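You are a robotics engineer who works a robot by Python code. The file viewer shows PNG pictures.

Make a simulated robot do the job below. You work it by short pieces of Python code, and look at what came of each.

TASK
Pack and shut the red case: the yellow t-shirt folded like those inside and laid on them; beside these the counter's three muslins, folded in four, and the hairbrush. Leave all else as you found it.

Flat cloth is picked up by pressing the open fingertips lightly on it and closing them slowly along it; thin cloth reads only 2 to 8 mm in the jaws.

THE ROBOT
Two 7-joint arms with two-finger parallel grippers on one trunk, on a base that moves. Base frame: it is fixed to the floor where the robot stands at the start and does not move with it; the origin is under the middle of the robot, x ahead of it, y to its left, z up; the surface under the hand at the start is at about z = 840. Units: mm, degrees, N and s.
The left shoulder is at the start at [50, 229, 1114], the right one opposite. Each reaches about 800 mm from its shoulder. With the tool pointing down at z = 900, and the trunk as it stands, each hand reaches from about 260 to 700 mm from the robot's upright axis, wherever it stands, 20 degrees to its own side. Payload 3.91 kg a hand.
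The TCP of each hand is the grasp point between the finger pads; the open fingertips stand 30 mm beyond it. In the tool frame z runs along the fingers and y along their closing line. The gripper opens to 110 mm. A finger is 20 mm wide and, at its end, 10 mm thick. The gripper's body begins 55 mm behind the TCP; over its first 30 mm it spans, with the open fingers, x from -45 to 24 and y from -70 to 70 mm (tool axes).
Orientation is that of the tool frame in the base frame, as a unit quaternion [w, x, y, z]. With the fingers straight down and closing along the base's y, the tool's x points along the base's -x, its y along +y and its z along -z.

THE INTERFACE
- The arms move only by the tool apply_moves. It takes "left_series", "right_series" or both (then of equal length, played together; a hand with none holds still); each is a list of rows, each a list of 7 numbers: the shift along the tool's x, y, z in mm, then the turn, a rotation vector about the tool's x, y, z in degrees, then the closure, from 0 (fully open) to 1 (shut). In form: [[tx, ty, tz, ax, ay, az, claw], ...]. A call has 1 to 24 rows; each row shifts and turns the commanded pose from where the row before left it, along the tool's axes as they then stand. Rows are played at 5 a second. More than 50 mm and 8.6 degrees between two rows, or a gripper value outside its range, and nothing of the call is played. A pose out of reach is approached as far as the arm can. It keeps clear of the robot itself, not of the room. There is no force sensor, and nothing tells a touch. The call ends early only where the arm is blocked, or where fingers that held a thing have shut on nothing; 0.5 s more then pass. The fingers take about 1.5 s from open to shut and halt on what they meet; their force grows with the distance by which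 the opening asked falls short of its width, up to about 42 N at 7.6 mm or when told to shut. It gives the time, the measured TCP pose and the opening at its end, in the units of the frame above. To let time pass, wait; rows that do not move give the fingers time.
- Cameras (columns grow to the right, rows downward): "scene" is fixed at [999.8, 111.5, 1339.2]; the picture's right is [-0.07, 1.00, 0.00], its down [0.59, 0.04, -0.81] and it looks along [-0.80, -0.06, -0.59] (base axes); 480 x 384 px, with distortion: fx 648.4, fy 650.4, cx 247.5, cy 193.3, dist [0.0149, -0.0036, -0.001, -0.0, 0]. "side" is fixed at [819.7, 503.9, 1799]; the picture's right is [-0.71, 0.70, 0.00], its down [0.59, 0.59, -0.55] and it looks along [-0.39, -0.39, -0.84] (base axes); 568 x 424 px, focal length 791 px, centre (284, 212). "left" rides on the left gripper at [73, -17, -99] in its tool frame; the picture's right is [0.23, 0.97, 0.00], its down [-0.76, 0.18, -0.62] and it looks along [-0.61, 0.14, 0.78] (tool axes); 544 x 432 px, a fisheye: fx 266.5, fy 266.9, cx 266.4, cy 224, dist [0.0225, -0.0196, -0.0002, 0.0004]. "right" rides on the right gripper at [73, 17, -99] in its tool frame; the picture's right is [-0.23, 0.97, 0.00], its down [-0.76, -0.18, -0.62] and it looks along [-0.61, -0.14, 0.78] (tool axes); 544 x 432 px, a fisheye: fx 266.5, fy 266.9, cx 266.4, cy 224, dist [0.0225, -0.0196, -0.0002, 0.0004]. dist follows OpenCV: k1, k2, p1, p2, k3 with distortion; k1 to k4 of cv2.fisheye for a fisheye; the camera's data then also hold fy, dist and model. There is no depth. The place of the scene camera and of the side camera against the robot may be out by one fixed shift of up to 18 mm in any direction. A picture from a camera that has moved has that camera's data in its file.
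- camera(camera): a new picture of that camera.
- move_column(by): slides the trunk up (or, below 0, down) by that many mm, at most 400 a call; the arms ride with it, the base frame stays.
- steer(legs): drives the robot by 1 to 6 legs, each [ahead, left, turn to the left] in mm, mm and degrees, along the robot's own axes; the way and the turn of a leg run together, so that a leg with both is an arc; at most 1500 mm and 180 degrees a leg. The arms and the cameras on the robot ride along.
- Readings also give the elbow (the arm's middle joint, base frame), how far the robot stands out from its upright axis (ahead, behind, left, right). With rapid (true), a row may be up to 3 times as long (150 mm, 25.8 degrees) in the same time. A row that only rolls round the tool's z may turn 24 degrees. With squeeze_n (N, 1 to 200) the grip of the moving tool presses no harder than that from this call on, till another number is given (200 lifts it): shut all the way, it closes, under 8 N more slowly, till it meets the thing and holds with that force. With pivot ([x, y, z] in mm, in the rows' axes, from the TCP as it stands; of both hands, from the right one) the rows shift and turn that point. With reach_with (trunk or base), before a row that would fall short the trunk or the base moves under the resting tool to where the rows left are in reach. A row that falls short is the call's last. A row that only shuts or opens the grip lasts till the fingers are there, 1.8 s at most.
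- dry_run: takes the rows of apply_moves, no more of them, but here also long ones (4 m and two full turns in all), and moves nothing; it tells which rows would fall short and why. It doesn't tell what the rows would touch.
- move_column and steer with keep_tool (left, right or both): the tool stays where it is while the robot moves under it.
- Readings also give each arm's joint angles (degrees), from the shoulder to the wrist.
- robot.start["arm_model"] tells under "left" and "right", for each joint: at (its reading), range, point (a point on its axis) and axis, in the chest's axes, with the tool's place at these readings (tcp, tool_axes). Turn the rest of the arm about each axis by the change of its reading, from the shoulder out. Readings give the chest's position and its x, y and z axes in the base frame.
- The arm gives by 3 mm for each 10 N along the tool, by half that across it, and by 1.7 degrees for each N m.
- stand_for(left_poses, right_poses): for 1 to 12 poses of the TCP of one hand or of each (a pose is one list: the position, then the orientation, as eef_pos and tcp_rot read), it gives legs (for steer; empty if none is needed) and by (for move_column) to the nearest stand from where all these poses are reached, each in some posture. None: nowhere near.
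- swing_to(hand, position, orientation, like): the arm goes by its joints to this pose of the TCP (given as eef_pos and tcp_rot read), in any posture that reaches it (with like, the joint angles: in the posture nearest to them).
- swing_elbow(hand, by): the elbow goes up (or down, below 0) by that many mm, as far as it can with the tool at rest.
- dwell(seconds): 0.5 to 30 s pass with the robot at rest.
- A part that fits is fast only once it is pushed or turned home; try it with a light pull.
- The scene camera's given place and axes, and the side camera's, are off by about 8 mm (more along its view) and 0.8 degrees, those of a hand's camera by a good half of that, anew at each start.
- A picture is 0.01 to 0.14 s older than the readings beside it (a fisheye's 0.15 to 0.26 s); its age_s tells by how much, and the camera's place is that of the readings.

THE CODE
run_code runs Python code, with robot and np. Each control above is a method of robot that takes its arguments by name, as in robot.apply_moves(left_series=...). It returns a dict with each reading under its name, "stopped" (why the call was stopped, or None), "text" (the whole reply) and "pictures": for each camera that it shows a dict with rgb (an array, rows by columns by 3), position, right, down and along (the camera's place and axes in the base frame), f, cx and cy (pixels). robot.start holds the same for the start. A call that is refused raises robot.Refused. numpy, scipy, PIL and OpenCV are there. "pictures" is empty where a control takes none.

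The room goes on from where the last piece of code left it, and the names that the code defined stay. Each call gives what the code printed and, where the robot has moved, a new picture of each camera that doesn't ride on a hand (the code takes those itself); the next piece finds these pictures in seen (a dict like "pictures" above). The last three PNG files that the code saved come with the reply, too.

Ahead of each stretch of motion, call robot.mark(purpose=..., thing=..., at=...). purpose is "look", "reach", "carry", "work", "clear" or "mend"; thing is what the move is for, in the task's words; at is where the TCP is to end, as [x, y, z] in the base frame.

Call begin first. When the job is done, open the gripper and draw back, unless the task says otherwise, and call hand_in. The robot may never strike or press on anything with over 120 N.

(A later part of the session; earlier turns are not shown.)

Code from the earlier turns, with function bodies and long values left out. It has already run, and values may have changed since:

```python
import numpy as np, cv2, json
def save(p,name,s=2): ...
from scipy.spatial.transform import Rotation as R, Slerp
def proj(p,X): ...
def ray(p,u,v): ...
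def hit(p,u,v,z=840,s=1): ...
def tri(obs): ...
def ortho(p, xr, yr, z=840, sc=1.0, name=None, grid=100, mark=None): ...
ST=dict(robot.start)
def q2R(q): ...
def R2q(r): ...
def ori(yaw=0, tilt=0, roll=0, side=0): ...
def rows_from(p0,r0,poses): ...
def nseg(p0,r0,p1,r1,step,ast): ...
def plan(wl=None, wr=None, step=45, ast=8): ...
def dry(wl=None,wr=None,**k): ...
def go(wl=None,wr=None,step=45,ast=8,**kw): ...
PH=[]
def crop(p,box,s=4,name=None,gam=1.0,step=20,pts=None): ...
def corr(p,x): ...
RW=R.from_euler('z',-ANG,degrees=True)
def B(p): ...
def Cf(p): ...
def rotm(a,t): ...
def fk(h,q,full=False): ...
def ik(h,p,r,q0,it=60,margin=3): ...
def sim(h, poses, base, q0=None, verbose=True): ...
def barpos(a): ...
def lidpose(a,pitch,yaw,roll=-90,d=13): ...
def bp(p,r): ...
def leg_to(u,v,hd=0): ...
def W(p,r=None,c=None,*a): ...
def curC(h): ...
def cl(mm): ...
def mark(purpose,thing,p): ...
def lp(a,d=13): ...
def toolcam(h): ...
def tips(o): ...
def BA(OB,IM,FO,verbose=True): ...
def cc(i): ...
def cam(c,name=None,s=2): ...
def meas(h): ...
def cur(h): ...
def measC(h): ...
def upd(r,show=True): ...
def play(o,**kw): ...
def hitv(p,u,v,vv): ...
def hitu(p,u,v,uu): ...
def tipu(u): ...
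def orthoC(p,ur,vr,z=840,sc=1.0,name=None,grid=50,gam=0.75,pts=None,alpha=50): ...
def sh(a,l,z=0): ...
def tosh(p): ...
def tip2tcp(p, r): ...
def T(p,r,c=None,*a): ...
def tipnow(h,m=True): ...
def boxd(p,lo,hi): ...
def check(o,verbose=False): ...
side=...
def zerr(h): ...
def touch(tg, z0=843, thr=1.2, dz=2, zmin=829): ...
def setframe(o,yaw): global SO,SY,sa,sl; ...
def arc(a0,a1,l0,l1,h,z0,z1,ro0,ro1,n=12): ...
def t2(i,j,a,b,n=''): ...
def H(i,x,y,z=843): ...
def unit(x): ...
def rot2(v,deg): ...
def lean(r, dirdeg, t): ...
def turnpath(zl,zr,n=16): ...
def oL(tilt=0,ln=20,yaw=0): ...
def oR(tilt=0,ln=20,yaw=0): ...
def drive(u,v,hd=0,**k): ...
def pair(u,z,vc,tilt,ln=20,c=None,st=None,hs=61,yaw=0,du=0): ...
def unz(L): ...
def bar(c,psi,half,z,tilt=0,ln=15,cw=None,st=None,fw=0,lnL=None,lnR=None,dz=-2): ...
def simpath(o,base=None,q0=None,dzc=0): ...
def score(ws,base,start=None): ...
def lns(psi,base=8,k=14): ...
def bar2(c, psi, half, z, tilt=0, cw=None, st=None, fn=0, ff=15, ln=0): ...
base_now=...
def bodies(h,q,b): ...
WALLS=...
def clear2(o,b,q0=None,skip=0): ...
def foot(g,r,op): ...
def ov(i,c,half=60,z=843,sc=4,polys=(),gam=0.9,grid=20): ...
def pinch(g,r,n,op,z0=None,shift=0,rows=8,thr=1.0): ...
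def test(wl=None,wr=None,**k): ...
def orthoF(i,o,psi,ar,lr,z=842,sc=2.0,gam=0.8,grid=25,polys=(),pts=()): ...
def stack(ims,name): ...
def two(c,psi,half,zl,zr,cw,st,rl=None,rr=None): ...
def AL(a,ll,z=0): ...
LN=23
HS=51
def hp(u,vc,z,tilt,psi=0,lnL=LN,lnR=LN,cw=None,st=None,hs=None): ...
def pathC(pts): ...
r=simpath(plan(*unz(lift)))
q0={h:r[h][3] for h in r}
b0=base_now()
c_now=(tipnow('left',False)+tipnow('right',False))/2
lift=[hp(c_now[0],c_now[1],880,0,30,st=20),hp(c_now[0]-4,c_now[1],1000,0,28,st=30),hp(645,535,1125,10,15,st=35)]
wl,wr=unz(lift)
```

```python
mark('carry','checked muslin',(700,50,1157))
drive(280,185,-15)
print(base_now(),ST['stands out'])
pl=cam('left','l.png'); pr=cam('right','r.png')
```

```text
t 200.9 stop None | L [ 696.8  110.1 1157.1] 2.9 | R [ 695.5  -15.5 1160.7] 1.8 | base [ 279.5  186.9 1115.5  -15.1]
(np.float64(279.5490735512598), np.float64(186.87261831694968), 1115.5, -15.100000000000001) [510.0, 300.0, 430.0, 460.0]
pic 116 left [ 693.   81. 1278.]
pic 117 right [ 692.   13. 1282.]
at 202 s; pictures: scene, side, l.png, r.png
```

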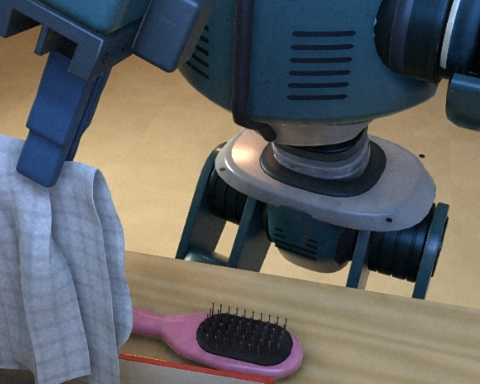

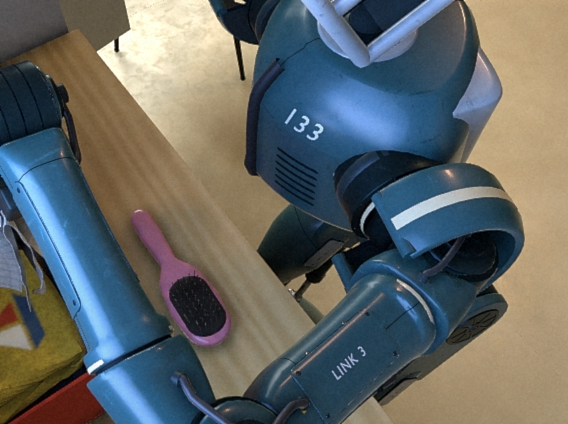

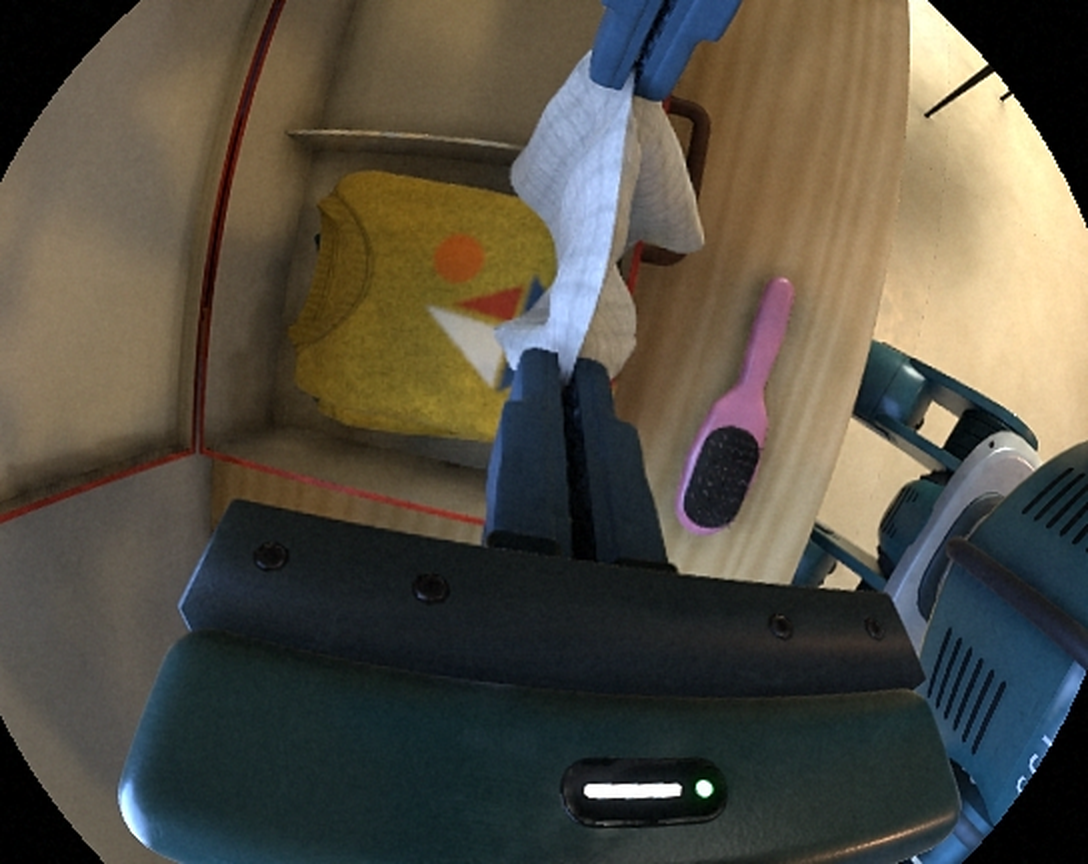

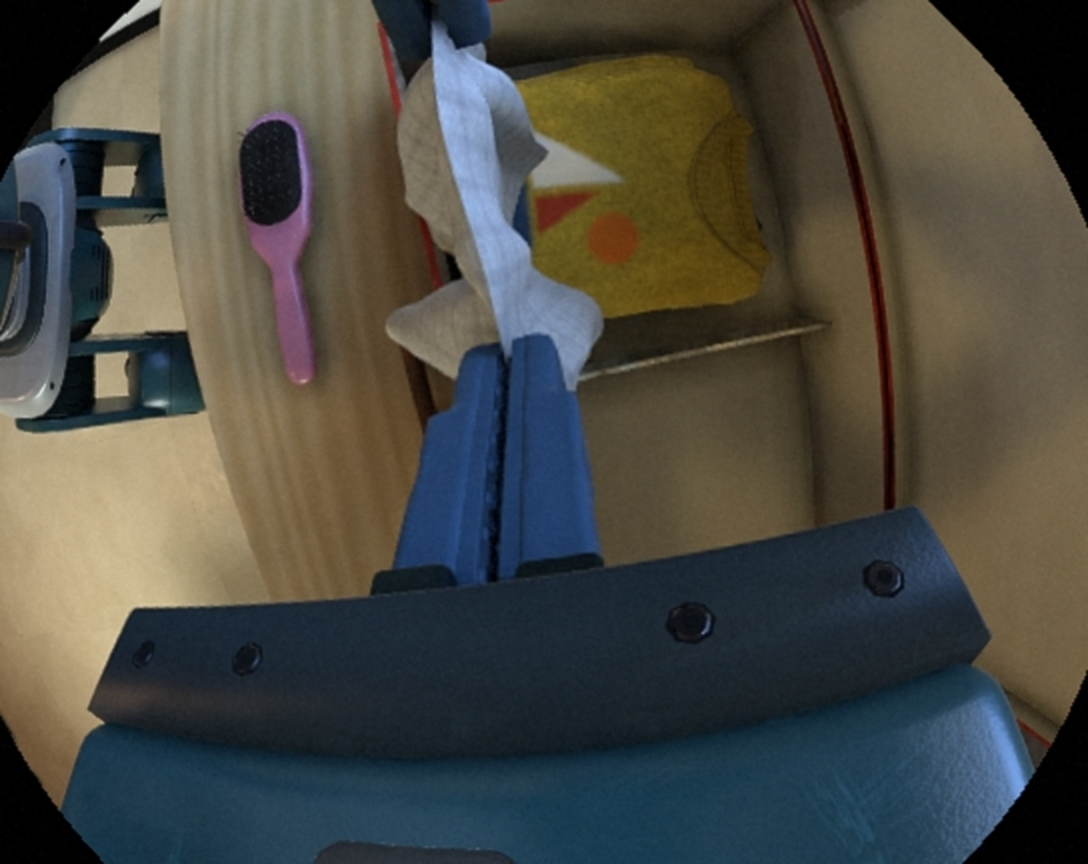

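```python
t2(116,117,(351.5,123.5),(194,162),'near right corner'); t2(116,117,(256,89),(302,160),'far right'); t2(116,117,(248,166),(274,75),'far left')
t2(116,117,(143.5,66),(414,162.5),'divider end'); t2(116,117,(229,129),(306,119),'sun'); t2(116,117,(100,226),(398,0),'hinge corner?')
print(tipnow('left'),tipnow('right'))
for z in (900,920,935): print(z,H(116,287,132,z).round(),H(117,828,325,z).round(),H(117,580,378,z).round())
print('hinge',H(116,200,452,953).round(),H(117,888,505,953).round(),H(117,855,170,953).round(),'floor back',H(117,815,520,847).round(),H(117,800,350,847).round())
crop(seen['scene'],(0,100,200,384),3,'a.png')
```

```text
near right corner [641.1  21.2 975.6] 1.9
far right [764.5  -2.8 940.4] 3.9
far left [744.9  95.7 987.6] 2.4
divider end [984.3 -41.3 868.9] 2.0
sun [798.2  52.9 884.7] 0.5
hinge corner? [998.  246.1 915.9] 3.5
[ 701.56508012   98.32721986 1124.3158353 ] [ 700.27362538   -3.72099887 1127.93234869]
900 [961. -32. 900.] [964. -38. 900.] [752. -42. 900.]
920 [948. -26. 920.] [949. -35. 920.] [749. -39. 920.]
935 [938. -22. 935.] [938. -33. 935.] [747. -37. 935.]
hinge [965. 229. 953.] [ 977. -181.  953.] [976.  78. 953.] floor back [ 971. -233.  847.] [966. -63. 847.]
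at 202 s; pictures: a.png
```

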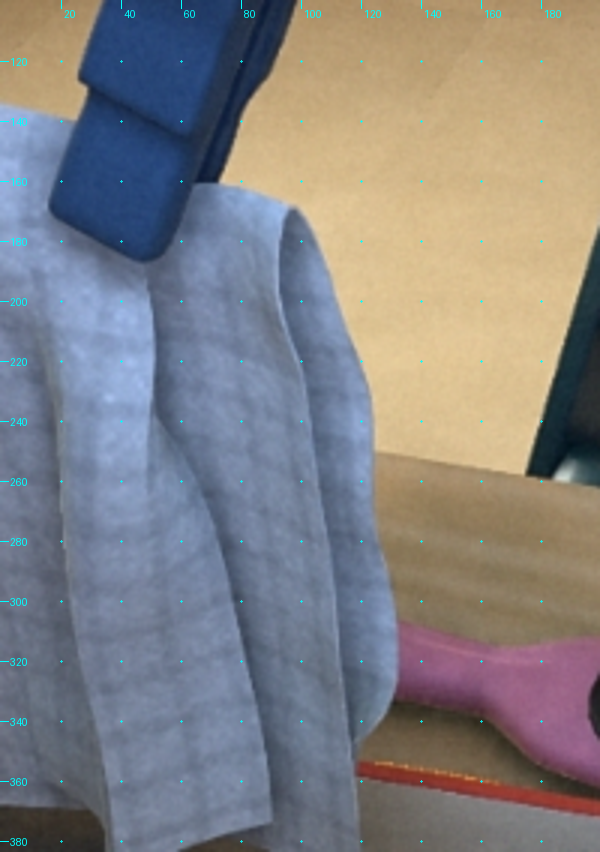

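```python
def test2(wl,wr):
    o=plan(wl,wr); print(clear2(o,base_now())); return 'every row' in dry(wl,wr)['text']
ws=[hp(790,-100,1120,20,0,24,21,st=35),hp(890,-140,1075,28,1,25,20,st=30),hp(922,-144,1012,32,1.5,25,20,st=22)]
wl,wr=unz(ws)
mark('carry','checked muslin',Cf(wl[-1][0]))
if test2(wl,wr):
    go(wl,wr)
    pl=cam('left','l.png'); pr=cam('right','r.png'); print(ST['stands out'])
```

```text
{'left': {'ik': np.float64(0.1), 'lid': 24, 'm': [59, 14, 57, 37, 62, 28, 143]}, 'right': {'ik': np.float64(0.1), 'lid': 21, 'room': 42, 'm': [50, 45, 54, 29, 100, 30, 65]}, 'apart': 26}
13 rows: every row is in reach
t 204.8 stop None | L [ 905.9  -81.  1043.7] 2.9 | R [ 908.2 -206.1 1047.1] 1.8 | base [ 279.5  186.7 1115.1  -15.1]
  left err [-0.  -0.3 -0.2] 0.2 joints [98.1, -7.3, -89.5, 41.3, -102.2, 59.7, -27.8] elbow [ 664.  256. 1158.]
  right err [-0.4 -0.5 -0. ] 0.3 joints [98.0, 23.3, -89.6, 33.1, -64.1, 70.0, -105.1] elbow [ 521. -225. 1156.]
pic 118 left [ 857. -107. 1155.]
pic 119 right [ 859. -172. 1156.]
[740.0, 300.0, 300.0, 380.0]
at 205 s; pictures: scene, side, l.png, r.png
```

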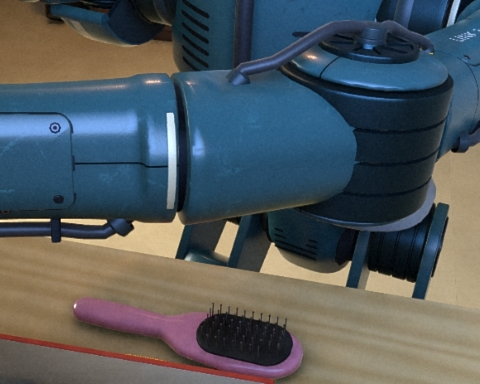

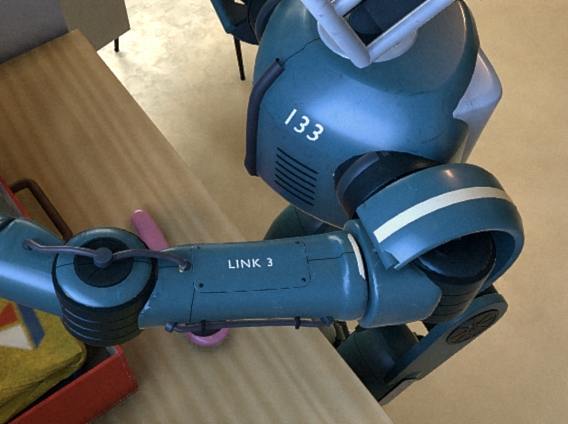

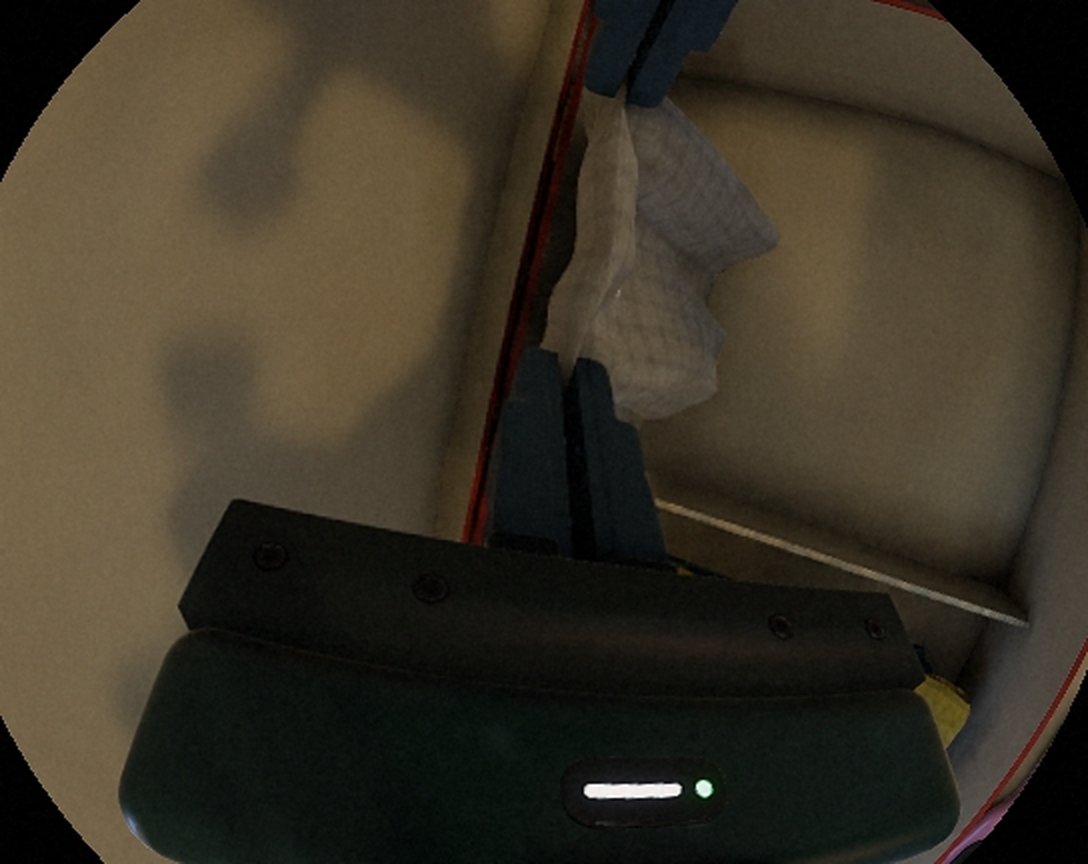

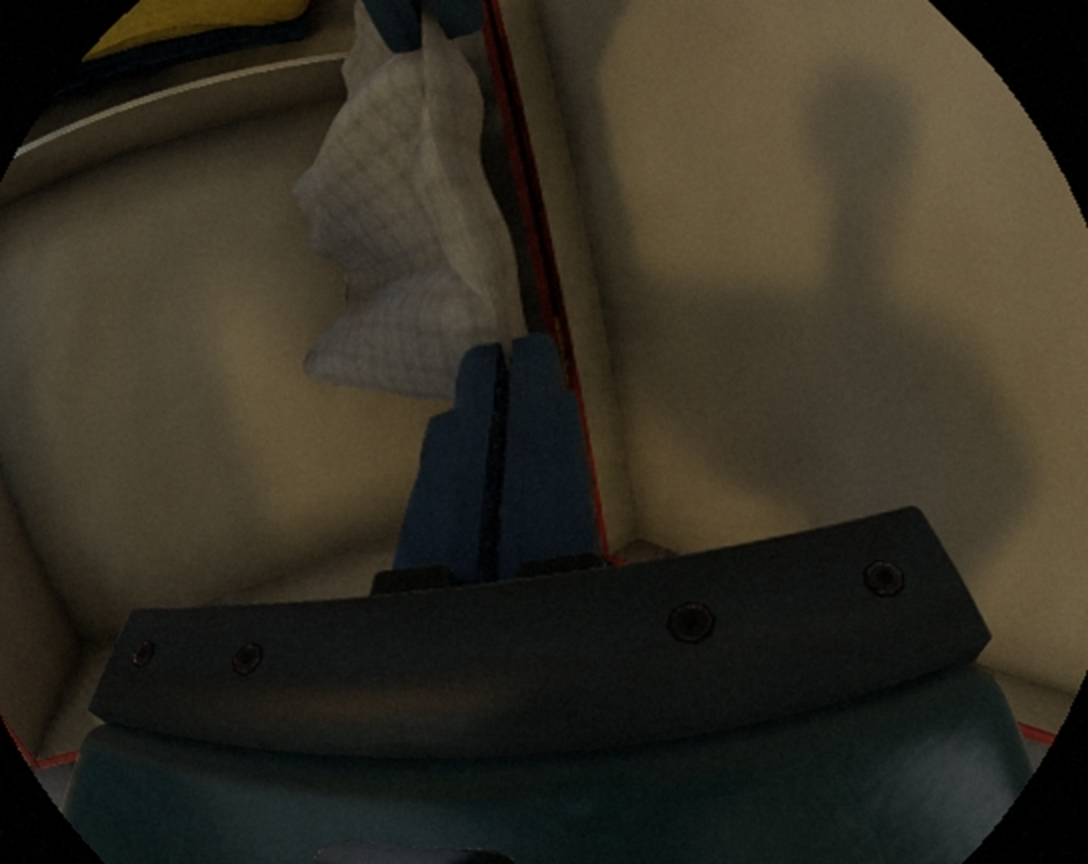

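```python
t2(118,119,(389,121.5),(152.5,184),'near right corner'); t2(118,119,(358,196),(147,95),'near left')
VC=-146
ws=[hp(850,VC,1085,25,1,25,20,st=40),hp(720,VC,1120,12,0,25,20,st=40),hp(615,VC,1105,0,0,25,20,st=35),hp(625,VC,1075,0,0,25,20,st=25),
    hp(720,VC,1025,0,0,25,20,st=25),hp(790,VC,935,3,1,25,20,st=25),hp(838,VC,864,8,1.5,24,20,st=20)]
wl,wr=unz(ws)
print(test2(wl,wr))
ws2=ws+[hp(842,VC,862,8,1.5,24,20,cw=cl(22),st=-3),hp(868,VC,862,12,1.5,24,20,st=10),hp(850,VC,990,18,1.5,25,20,cw=cl(30))]
print(test2(*unz(ws2)))
```

```text
near right corner [ 879.8 -190.2  846.6] 0.6
near left [892.2 -96.4 863.6] 0.3
{'left': {'ik': np.float64(0.0), 'front': 47, 'back': 60, 'div': 6, 'lid': 44, 'm': [59, 15, 58, 41, 63, 31, 146]}, 'right': {'ik': np.float64(0.1), 'front': 55, 'rightw': 19, 'back': 54, 'lid': 42, 'room': 9, 'm': [50, 48, 48, 35, 99, 9, 71]}, 'apart': 24}
27 rows: every row is in reach
True
{'left': {'ik': np.float64(0.3), 'front': 47, 'back': 35, 'div': 0, 'lid': 44, 'm': [59, 12, 58, 32, 63, 31, 140]}, 'right': {'ik': np.float64(0.2), 'front': 55, 'rightw': 17, 'back': 29, 'lid': 42, 'room': 9, 'm': [50, 41, 48, 21, 99, 9, 64]}, 'apart': 24}
36 rows: every row is in reach
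True
at 205 s; pictures: scene, side
```

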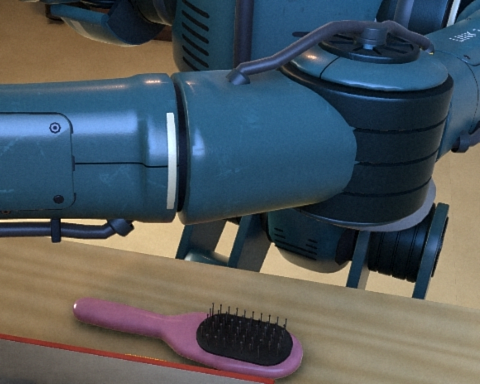

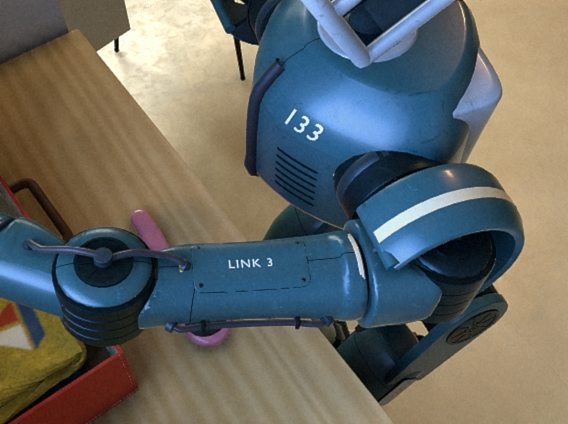

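```python
VC=-150
ws=[hp(850,-135,1085,25,1,25,20,st=40),hp(720,-120,1120,12,0,25,20,st=40),hp(622,-118,1105,3,0,25,20,st=35),hp(630,-122,1075,3,0,25,20,st=25),
    hp(720,-145,1025,3,0,25,20,st=25),hp(790,VC,935,4,1,25,20,st=25),hp(838,VC,866,8,1.5,24,20,st=20)]
wl,wr=unz(ws)
mark('carry','checked muslin',Cf(wl[-1][0]))
o=plan(wl,wr); c=clear2(o,base_now()); print(c)
if c['right'].get('room',99)>=20 and test2(wl,wr):
    go(wl,wr)
    pl=cam('left','l.png'); pr=cam('right','r.png'); print(ST['stands out'])
```

```text
{'left': {'ik': np.float64(0.0), 'front': 46, 'back': 60, 'div': 8, 'lid': 44, 'm': [60, 14, 58, 39, 63, 32, 146]}, 'right': {'ik': np.float64(0.1), 'front': 54, 'rightw': 17, 'back': 54, 'lid': 42, 'room': 12, 'm': [49, 48, 48, 34, 99, 14, 71]}, 'apart': 24}
at 205 s; pictures: none, as the robot has not moved
```

```python
def elb(o,h='right',b=None,q=None):
    b=base_now() if b is None else b; Rb=R.from_euler('z',b[3],degrees=True); q=np.array(ST[h+'_joint angles']) if q is None else q
    for i,(p,r,c) in enumerate(o[h]):
        q,e,el=ik(h,Rb.inv().apply(Cf(p)-np.array(b[:3])),Rb.inv()*RW.inv()*r,q); arm,body=bodies(h,q,b); d=boxd(arm,*WALLS['room'])
        if i%2==0: print(i,Cf(p).round(),'elbow',arm[5].round(),'wrist',arm[13].round(),int(d.min()),int(d.argmin()))
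elb(o)
```

```text
0 [ 885. -203. 1072.] elbow [ 505. -241. 1171.] wrist [ 799. -269. 1227.] 108 13
2 [ 839. -196. 1121.] elbow [ 476. -263. 1198.] wrist [ 765. -263. 1283.] 115 13
4 [ 777. -189. 1138.] elbow [ 439. -289. 1209.] wrist [ 721. -254. 1308.] 88 5
6 [ 714. -181. 1156.] elbow [ 405. -307. 1217.] wrist [ 677. -246. 1331.] 79 7
8 [ 652. -180. 1145.] elbow [ 368. -327. 1208.] wrist [ 633. -245. 1323.] 74 7
10 [ 625. -181. 1125.] elbow [ 349. -336. 1197.] wrist [ 615. -246. 1303.] 70 8
12 [ 647. -188. 1100.] elbow [ 361. -334. 1191.] wrist [ 637. -253. 1278.] 67 8
14 [ 683. -197. 1080.] elbow [ 388. -325. 1188.] wrist [ 673. -262. 1258.] 64 7
16 [ 719. -206. 1060.] elbow [ 416. -312. 1184.] wrist [ 709. -271. 1238.] 72 7
18 [ 747. -208. 1024.] elbow [ 439. -301. 1170.] wrist [ 737. -273. 1202.] 77 5
20 [ 775. -210.  988.] elbow [ 464. -285. 1155.] wrist [ 764. -275. 1166.] 92 5
22 [ 798. -211.  957.] elbow [ 484. -269. 1139.] wrist [ 785. -276. 1134.] 101 13
24 [ 817. -211.  929.] elbow [ 499. -255. 1124.] wrist [ 799. -277. 1107.] 101 13
26 [ 836. -211.  902.] elbow [ 516. -234. 1107.] wrist [ 813. -277. 1079.] 101 13
at 205 s; pictures: none, as the robot has not moved
```

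```python
w1=[hp(850,-145,1085,25,1,25,20,st=40),hp(730,-150,1118,12,0,25,20,st=40)]
w2=[hp(628,-135,1105,3,0,25,20,st=35),hp(635,-138,1075,3,0,25,20,st=25),
    hp(720,-148,1025,3,0,25,20,st=25),hp(790,VC,935,6,1,25,20,st=25),hp(838,VC,866,11,1.5,24,20,st=20)]
w3=[hp(842,VC,864,11,1.5,24,20,cw=cl(22),st=-3),hp(868,VC,864,15,1.5,24,20,st=10),hp(850,VC,990,18,1.5,25,20,cw=cl(30))]
r=simpath(plan(*unz(w1))); q1={h:r[h][3] for h in r}
c=clear2(pathC([hp(730,-122,1118,12,0,25,20)]+w2+w3),(282,215,1115,-15),q1); print(c)
if c['right'].get('room',99)>=25 and max(c['left']['ik'],c['right']['ik'])<1:
    mark('carry','checked muslin',Cf(w2[-1][0][0]))
    go(*unz(w1)); drive(282,215,-15)
    if test2(*unz(w2)):
        go(*unz(w2))
        pl=cam('left','l.png'); pr=cam('right','r.png'); print(ST['stands out'])
```

```text
{'left': {'ik': np.float64(1.1), 'front': 43, 'back': 39, 'div': 0, 'lid': 55, 'm': [60, 3, 56, 19, 70, 32, 136]}, 'right': {'ik': np.float64(0.3), 'front': 51, 'rightw': 12, 'back': 33, 'lid': 49, 'room': 29, 'm': [50, 44, 48, 20, 100, 10, 60]}, 'apart': 24}
at 205 s; pictures: none, as the robot has not moved
```

```python
VC=-146
w2=[hp(628,-135,1105,3,0,25,20,st=35),hp(635,-138,1075,3,0,25,20,st=25),
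    hp(720,-146,1025,3,0,25,20,st=25),hp(790,VC,935,6,1,25,20,st=25),hp(838,VC,868,9,1.5,23,20,st=20)]
w3=[hp(842,VC,866,9,1.5,23,20,cw=cl(22),st=-3),hp(868,VC,866,11,1.5,23,20,st=10),hp(850,VC,990,18,1.5,25,20,cw=cl(30))]
WALLS['div']=((670,-44,840),(970,226,905))
for b in ((282,205,1115,-18),(290,205,1115,-19),(290,200,1115,-20),(285,195,1115,-20),(295,210,1115,-21)):
    c=clear2(pathC([hp(730,-150,1118,12,0,25,20)]+w2+w3),b,q1); print(b,c)
```

```text
(282, 205, 1115, -18) {'left': {'ik': np.float64(0.3), 'front': 43, 'back': 34, 'div': 12, 'lid': 50, 'm': [60, 12, 57, 29, 68, 32, 141]}, 'right': {'ik': np.float64(43.1), 'front': 52, 'rightw': 20, 'back': 36, 'lid': 49, 'room': 26, 'm': [51, 29, 46, 3, 100, 12, 54]}, 'apart': 8}
(290, 205, 1115, -19) {'left': {'ik': np.float64(0.3), 'front': 43, 'back': 34, 'div': 12, 'lid': 50, 'm': [60, 16, 57, 37, 67, 31, 146]}, 'right': {'ik': np.float64(54.9), 'front': 52, 'rightw': 20, 'back': 35, 'lid': 50, 'room': 26, 'm': [51, 31, 49, 5, 100, 12, 57]}, 'apart': 20}
(290, 200, 1115, -20) {'left': {'ik': np.float64(0.3), 'front': 43, 'back': 34, 'div': 12, 'lid': 50, 'm': [60, 19, 56, 42, 66, 31, 148]}, 'right': {'ik': np.float64(50.5), 'front': 52, 'rightw': 20, 'back': 38, 'lid': 51, 'room': 24, 'm': [51, 28, 48, 3, 100, 13, 56]}, 'apart': 19}
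(285, 195, 1115, -20) {'left': {'ik': np.float64(0.3), 'front': 43, 'back': 34, 'div': 12, 'lid': 50, 'm': [60, 20, 57, 42, 66, 31, 148]}, 'right': {'ik': np.float64(47.9), 'front': 52, 'rightw': 20, 'back': 41, 'lid': 53, 'room': 22, 'm': [52, 29, 46, 5, 100, 13, 58]}, 'apart': 19}
(295, 210, 1115, -21) {'left': {'ik': np.float64(0.3), 'front': 43, 'back': 34, 'div': 12, 'lid': 50, 'm': [59, 19, 56, 42, 66, 31, 150]}, 'right': {'ik': np.float64(54.8), 'front': 52, 'rightw': 20, 'back': 41, 'lid': 54, 'room': 31, 'm': [52, 29, 46, 5, 100, 12, 56]}, 'apart': 19}
at 205 s; pictures: none, as the robot has not moved
```

```python
w1=[hp(850,-140,1085,22,1,27,18,st=40),hp(730,-132,1116,0,0,30,15,st=40)]
w2=[hp(630,-130,1103,-18,0,31,14,st=35),hp(637,-133,1075,-19,0,31,14,st=25),
    hp(720,-143,1025,-10,0,29,16,st=25),hp(790,VC,935,0,1,25,20,st=25),hp(838,VC,868,7,1.5,23,20,st=20)]
w3=[hp(842,VC,866,7,1.5,23,20,cw=cl(22),st=-3),hp(868,VC,866,11,1.5,23,20,st=10),hp(850,VC,990,18,1.5,25,20,cw=cl(30))]
c=clear2(plan(*unz(w1+w2+w3)),base_now()); print(c)
if c['right'].get('room',99)>=22 and max(c['left']['ik'],c['right']['ik'])<1 and test2(*unz(w1+w2)):
    mark('carry','checked muslin',Cf(w2[-1][0][0]))
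    go(*unz(w1+w2))
    pl=cam('left','l.png'); pr=cam('right','r.png'); print(ST['stands out'])
```

```text
{'left': {'ik': np.float64(0.3), 'front': 51, 'back': 34, 'div': 12, 'lid': 43, 'm': [64, 10, 58, 29, 64, 33, 139]}, 'right': {'ik': np.float64(0.3), 'front': 59, 'rightw': 19, 'back': 28, 'lid': 41, 'room': 42, 'm': [41, 38, 30, 17, 98, 3, 62]}, 'apart': 21}
{'left': {'ik': np.float64(0.3), 'front': 51, 'back': 59, 'div': 19, 'lid': 43, 'm': [64, 14, 59, 38, 64, 33, 145]}, 'right': {'ik': np.float64(0.3), 'front': 59, 'rightw': 21, 'back': 53, 'lid': 41, 'room': 42, 'm': [41, 46, 30, 33, 98, 3, 69]}, 'apart': 21}
24 rows: every row is in reach
t 210.6 stop None | L [832.7 -83.8 900.7] 2.9 | R [ 835.5 -207.7  903.6] 1.8 | base [ 279.5  186.7 1115.8  -15.1]
  left err [-0.3 -0.4  0.2] 0.2 joints [84.6, -7.9, -88.2, 41.9, -92.2, 63.9, -25.6] elbow [ 665.  253. 1088.]
  right err [-0.7 -0.4  0. ] 0.2 joints [91.5, 24.4, -106.0, 36.5, -55.7, 77.9, -100.7] elbow [ 520. -232. 1118.]
pic 120 left [ 837. -112. 1022.]
pic 121 right [ 837. -172. 1022.]
[700.0, 300.0, 300.0, 400.0]
at 211 s; pictures: scene, side, l.png, r.png
```

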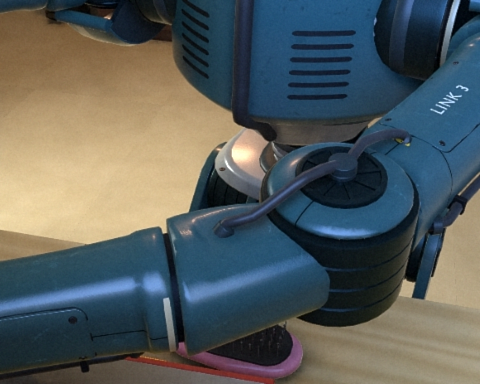

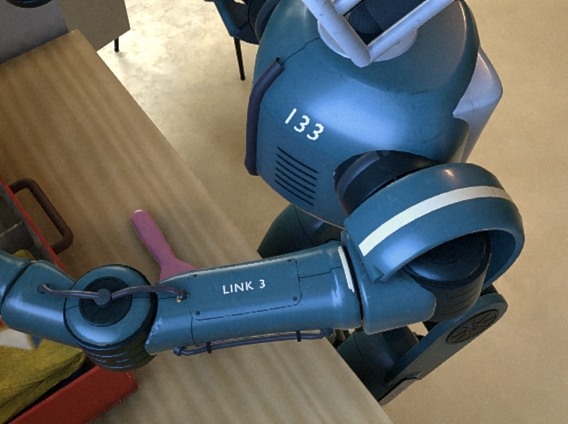

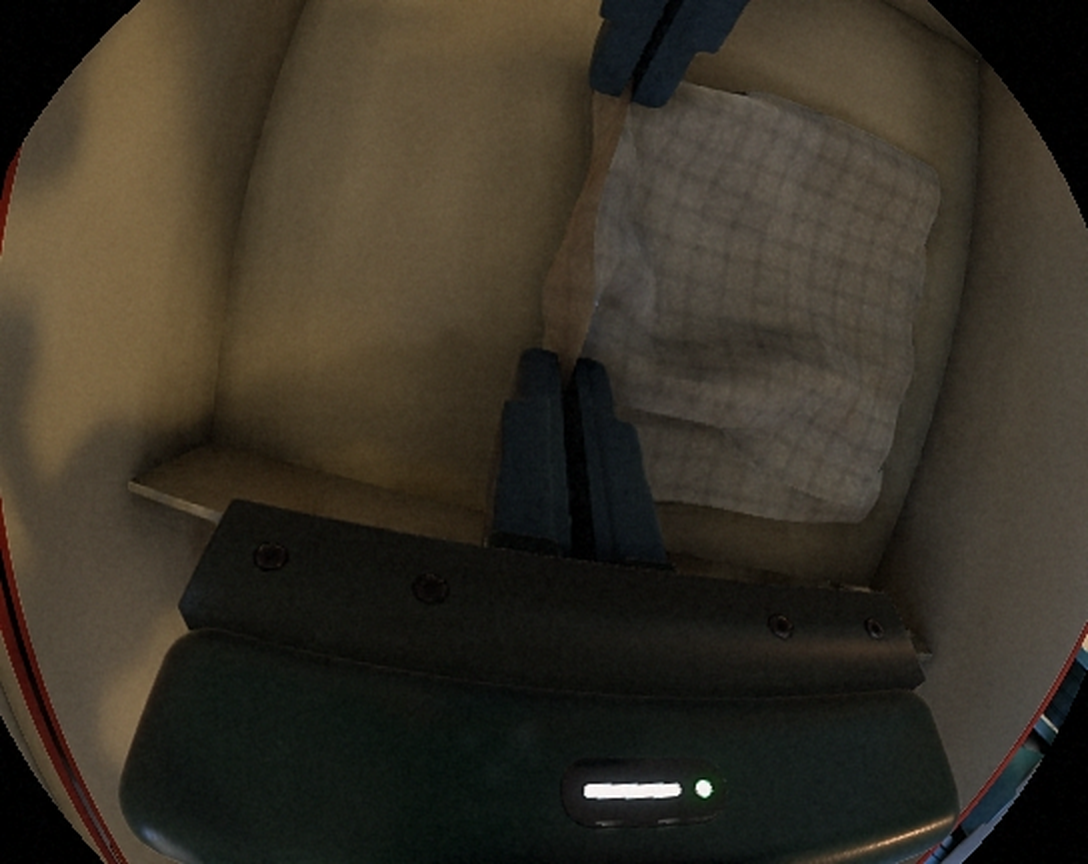

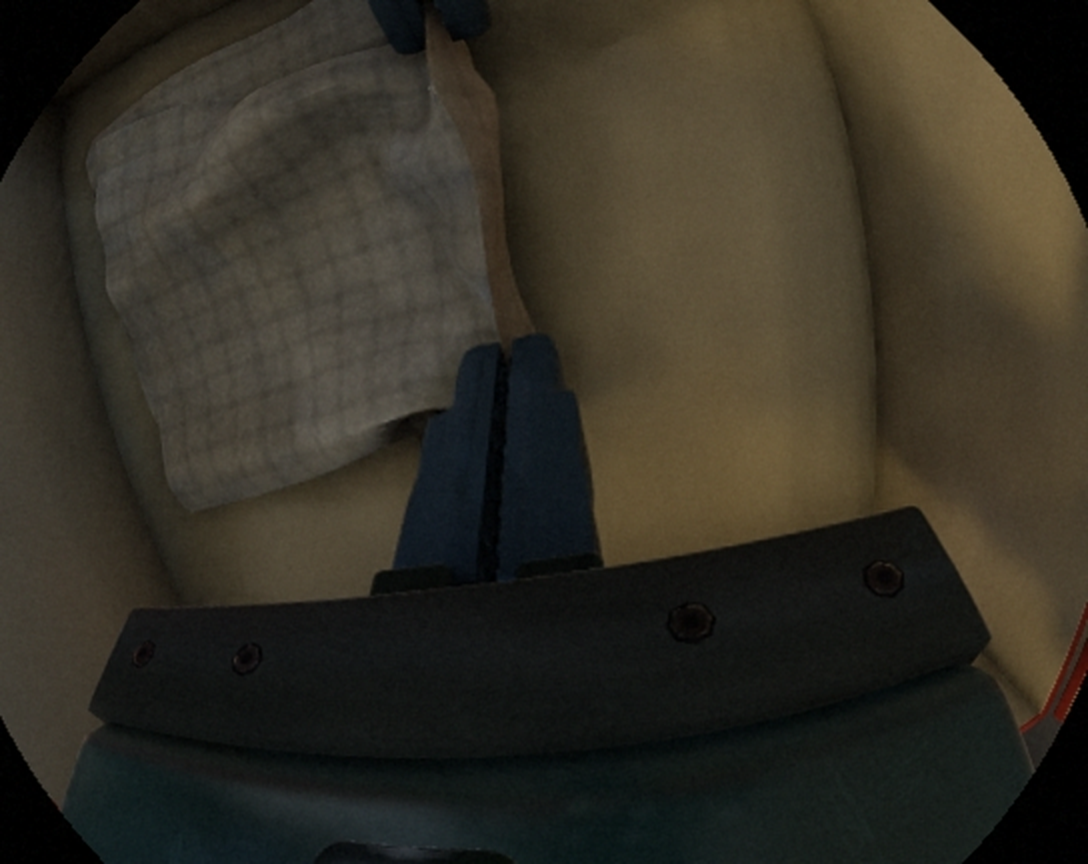

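```python
w3=[hp(843,VC,863,7,1.5,23,20,cw=cl(22),st=-3),hp(870,VC,863,10,1.5,23,20,st=10),hp(868,VC,890,11,1.5,24,20,st=30),hp(800,VC+10,1010,10,1.5,25,20,cw=cl(30))]
mark('clear','checked muslin',Cf(w3[-1][0][0]))
if test2(*unz(w3)):
    go(*unz(w3))
    pl=cam('left','l.png'); pr=cam('right','r.png'); i=len(PH)-2
    side([orthoC(cc(k),(660,980),(-320,-20),z=850,sc=1.7,gam=0.55) for k in (i,i+1)],'a.png')
```

```text
{'left': {'ik': np.float64(0.2), 'front': 72, 'back': 30, 'div': 11, 'lid': 47, 'm': [71, 9, 59, 24, 71, 42, 136]}, 'right': {'ik': np.float64(1.8), 'front': 78, 'rightw': 18, 'back': 26, 'lid': 42, 'room': 52, 'm': [61, 33, 41, 5, 108, 31, 58]}, 'apart': 21}
11 rows: every row is in reach
t 213.4 stop None | L [ 794.   -72.4 1043.3] 30.2 | R [ 796.1 -198.4 1045.9] 29.8 | base [ 279.6  186.7 1115.6  -15.1]
  left err [0.4 0.  0.6] 0.3 joints [98.6, -0.5, -84.0, 61.1, -89.9, 73.1, -12.7] elbow [ 678.  290. 1164.]
  right err [-0.6 -1.   0. ] 0.2 joints [107.7, 36.0, -103.4, 58.3, -57.4, 83.9, -87.4] elbow [ 468. -276. 1191.]
pic 122 left [ 791.  -98. 1165.]
pic 123 right [ 792. -163. 1165.]
at 213 s; pictures: scene, side, l.png, r.png, a.png
```

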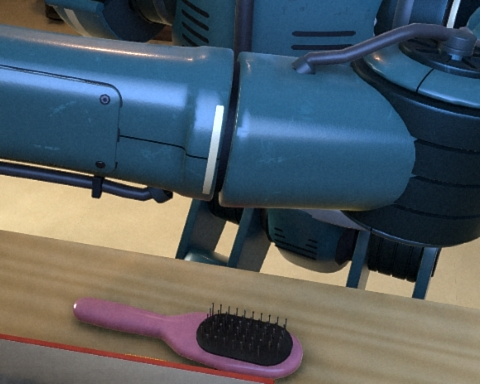

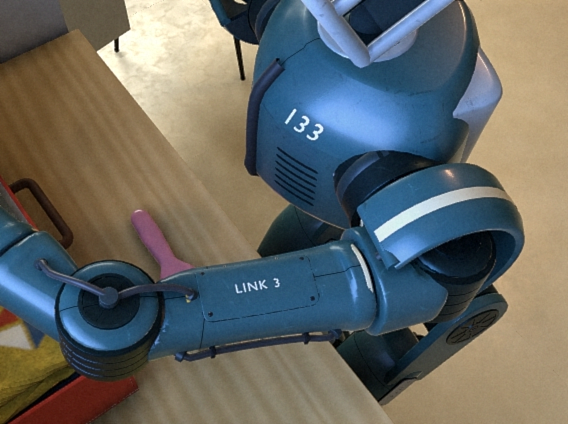

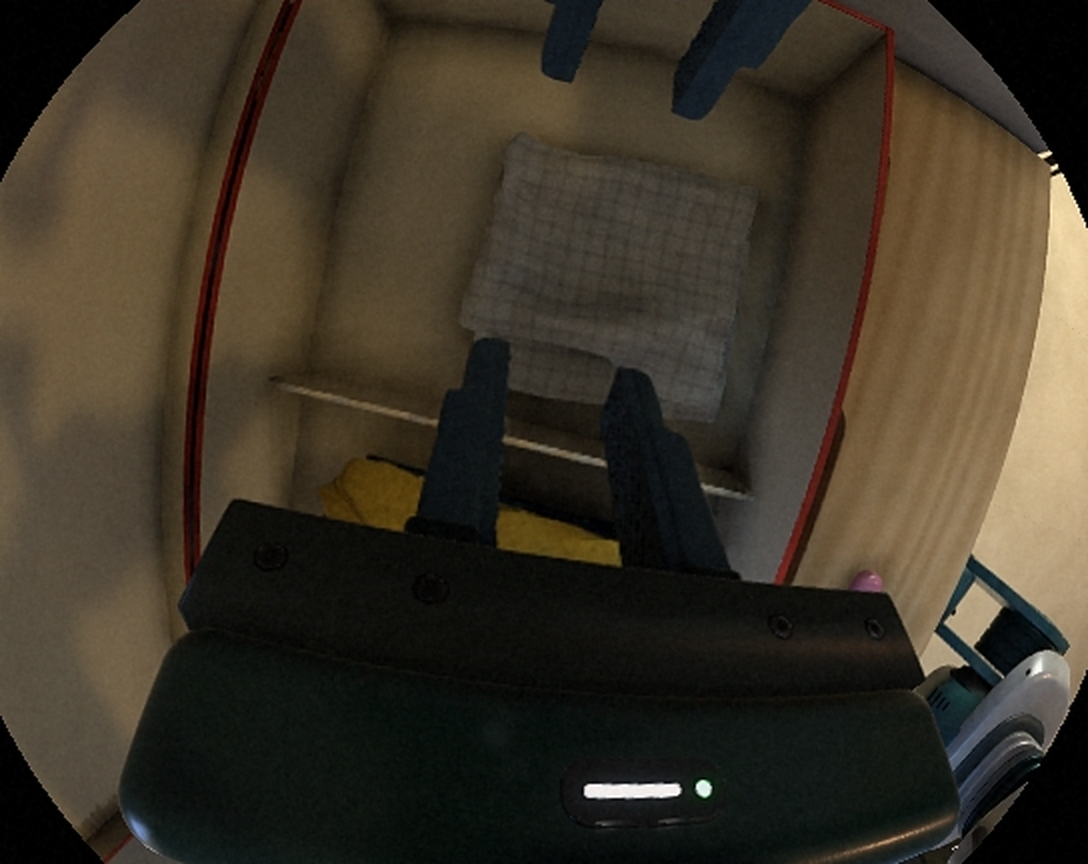

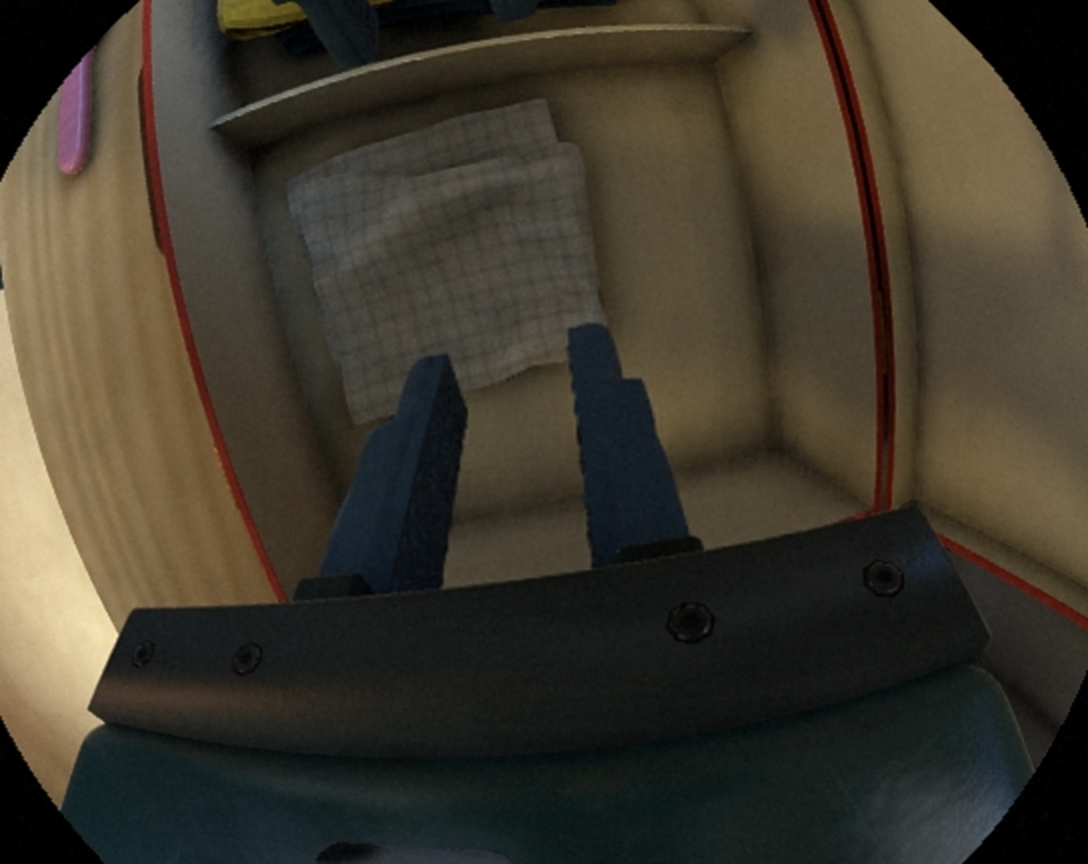

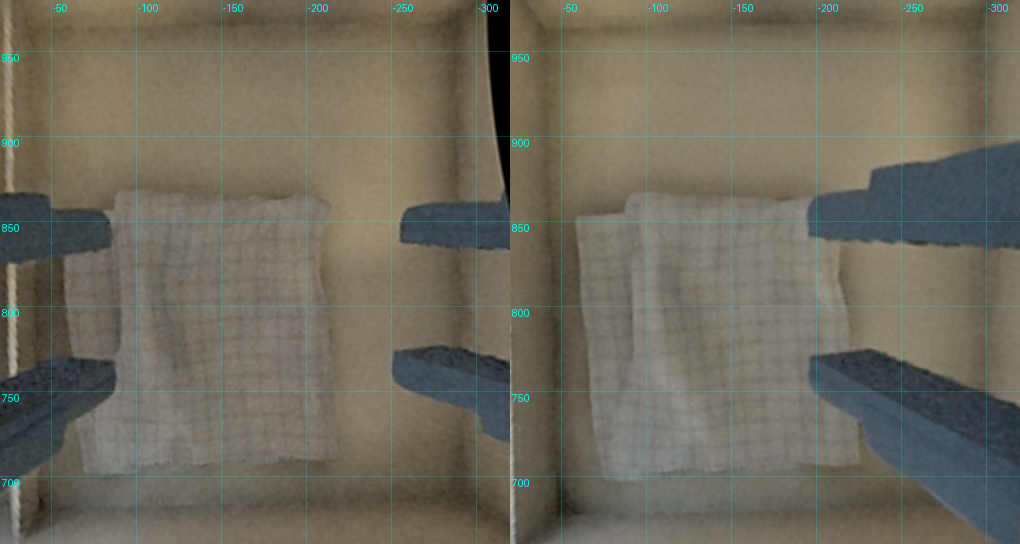

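```python
side([orthoC(cc(k),(490,710),(910,1160),z=860,sc=2.1,gam=0.6) for k in (90,100)],'a.png')
side([crop(cc(90),(345,125,455,245),5,gam=0.7),crop(cc(100),(440,85,530,195),5,gam=0.6)],'b.png')
side([crop(cc(100),(305,130,395,235),6,gam=0.5),orthoC(cc(100),(790,1010),(860,1110),z=860,sc=2.1,gam=0.5)],'c.png')
```

```text
at 213 s; pictures: a.png, b.png, c.png
```

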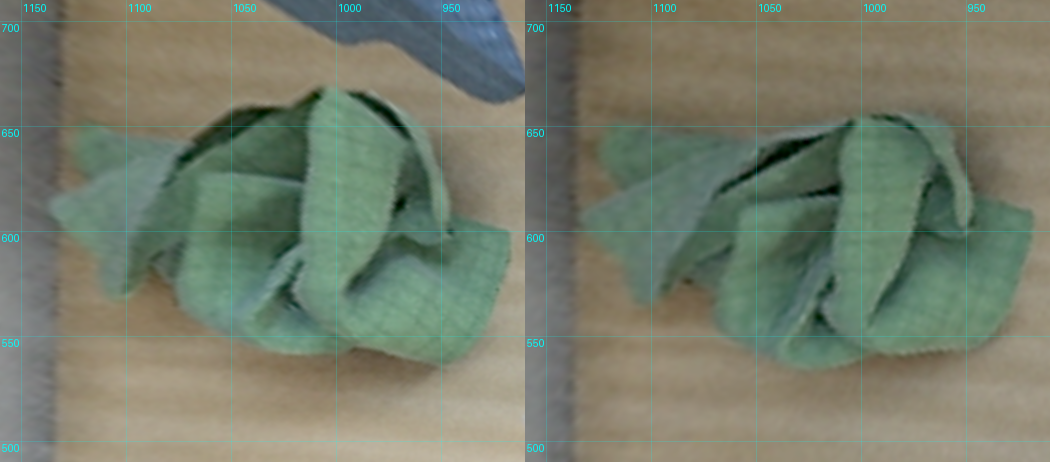

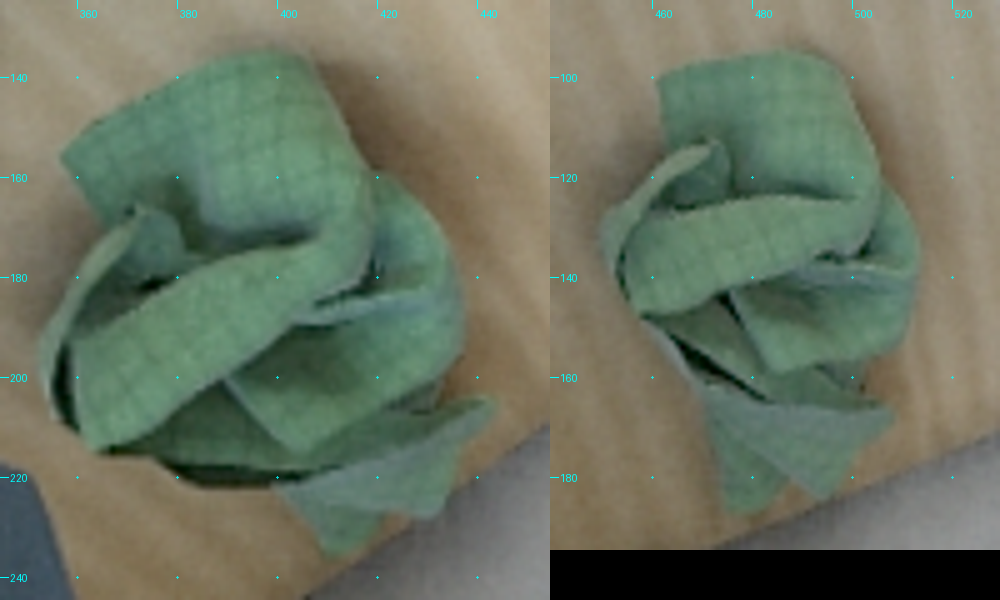

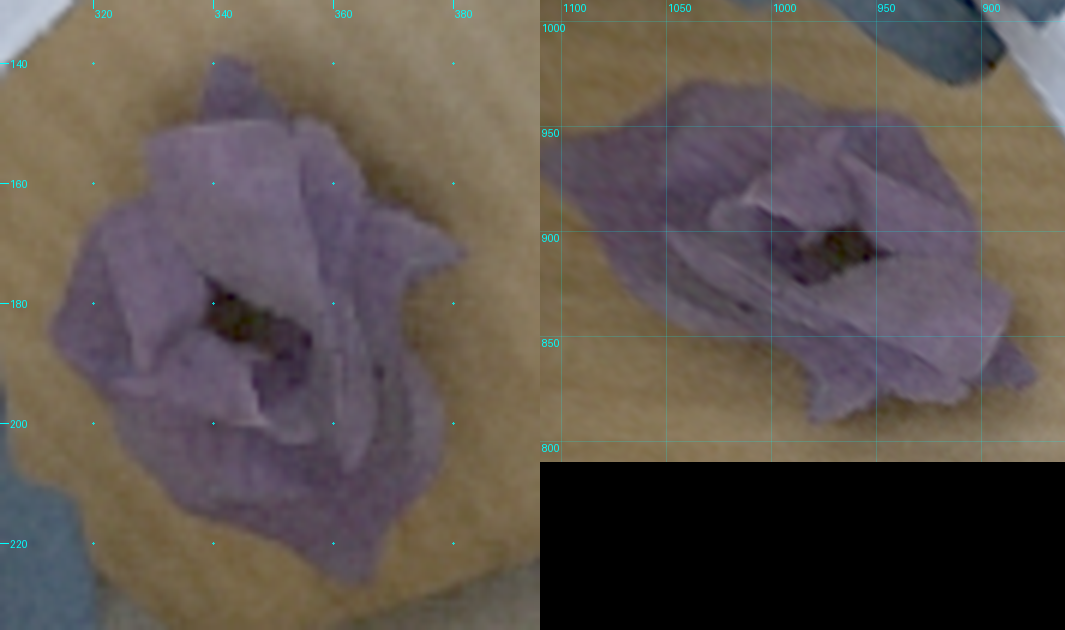

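```python
mark('reach','green muslin',(595,975,1010))
drive(202,525,0)
wl=[T([690,720,1010],oL(5,12),cl(36)),T([595,975,980],ori(80,0,0),cl(42))]
wr=[T([680,400,1010],oR(5,20),cl(36)),T([600,520,1000],oR(0,20),cl(42))]
if test(wl,wr):
    go(wl,wr); print(ST['stands out'])
    pl=cam('left','l.png'); i=len(PH)-1
    orthoC(cc(i),(490,710),(890,1150),z=860,sc=4,gam=0.7,name='a.png',grid=20)
```

```text
t 216.9 stop None | L [ 765.8  405.  1043.3] 30.2 | R [ 800.7  285.  1045.7] 29.8 | base [ 201.2  522.3 1115.4    0.2]
left ik 0.0 case 238 (row 0) lid 250 wall/counter 40 q [ 98.  81. -84. 101. -86. 104. -80.]
right ik 0.0 case 114 (row 0) lid 102 wall/counter 228 q [ 119.   29. -106.  108.  -60.   62.  -18.]
hands apart 48 (row 0)
14 rows: every row is in reach
t 220.3 stop None | L [ 594.7  975.9 1009.8] 42.2 | R [ 599.7  509.6 1032.1] 41.9 | base [ 201.1  522.5 1115.2    0.2]
  left err [-0.3  0.9 -0.2] 0.2 joints [96.2, 82.3, -81.6, 101.0, -86.0, 104.1, -80.5] elbow [ 314. 1054. 1125.]
  right err [-0.3 -0.1  0.5] 0.1 joints [119.0, 28.0, -105.8, 107.9, -60.1, 62.1, -17.5] elbow [ 502.  163. 1248.]
[450.0, 300.0, 590.0, 420.0]
pic 124 left [ 600.  901. 1109.]
at 220 s; pictures: scene, side, l.png, a.png
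```

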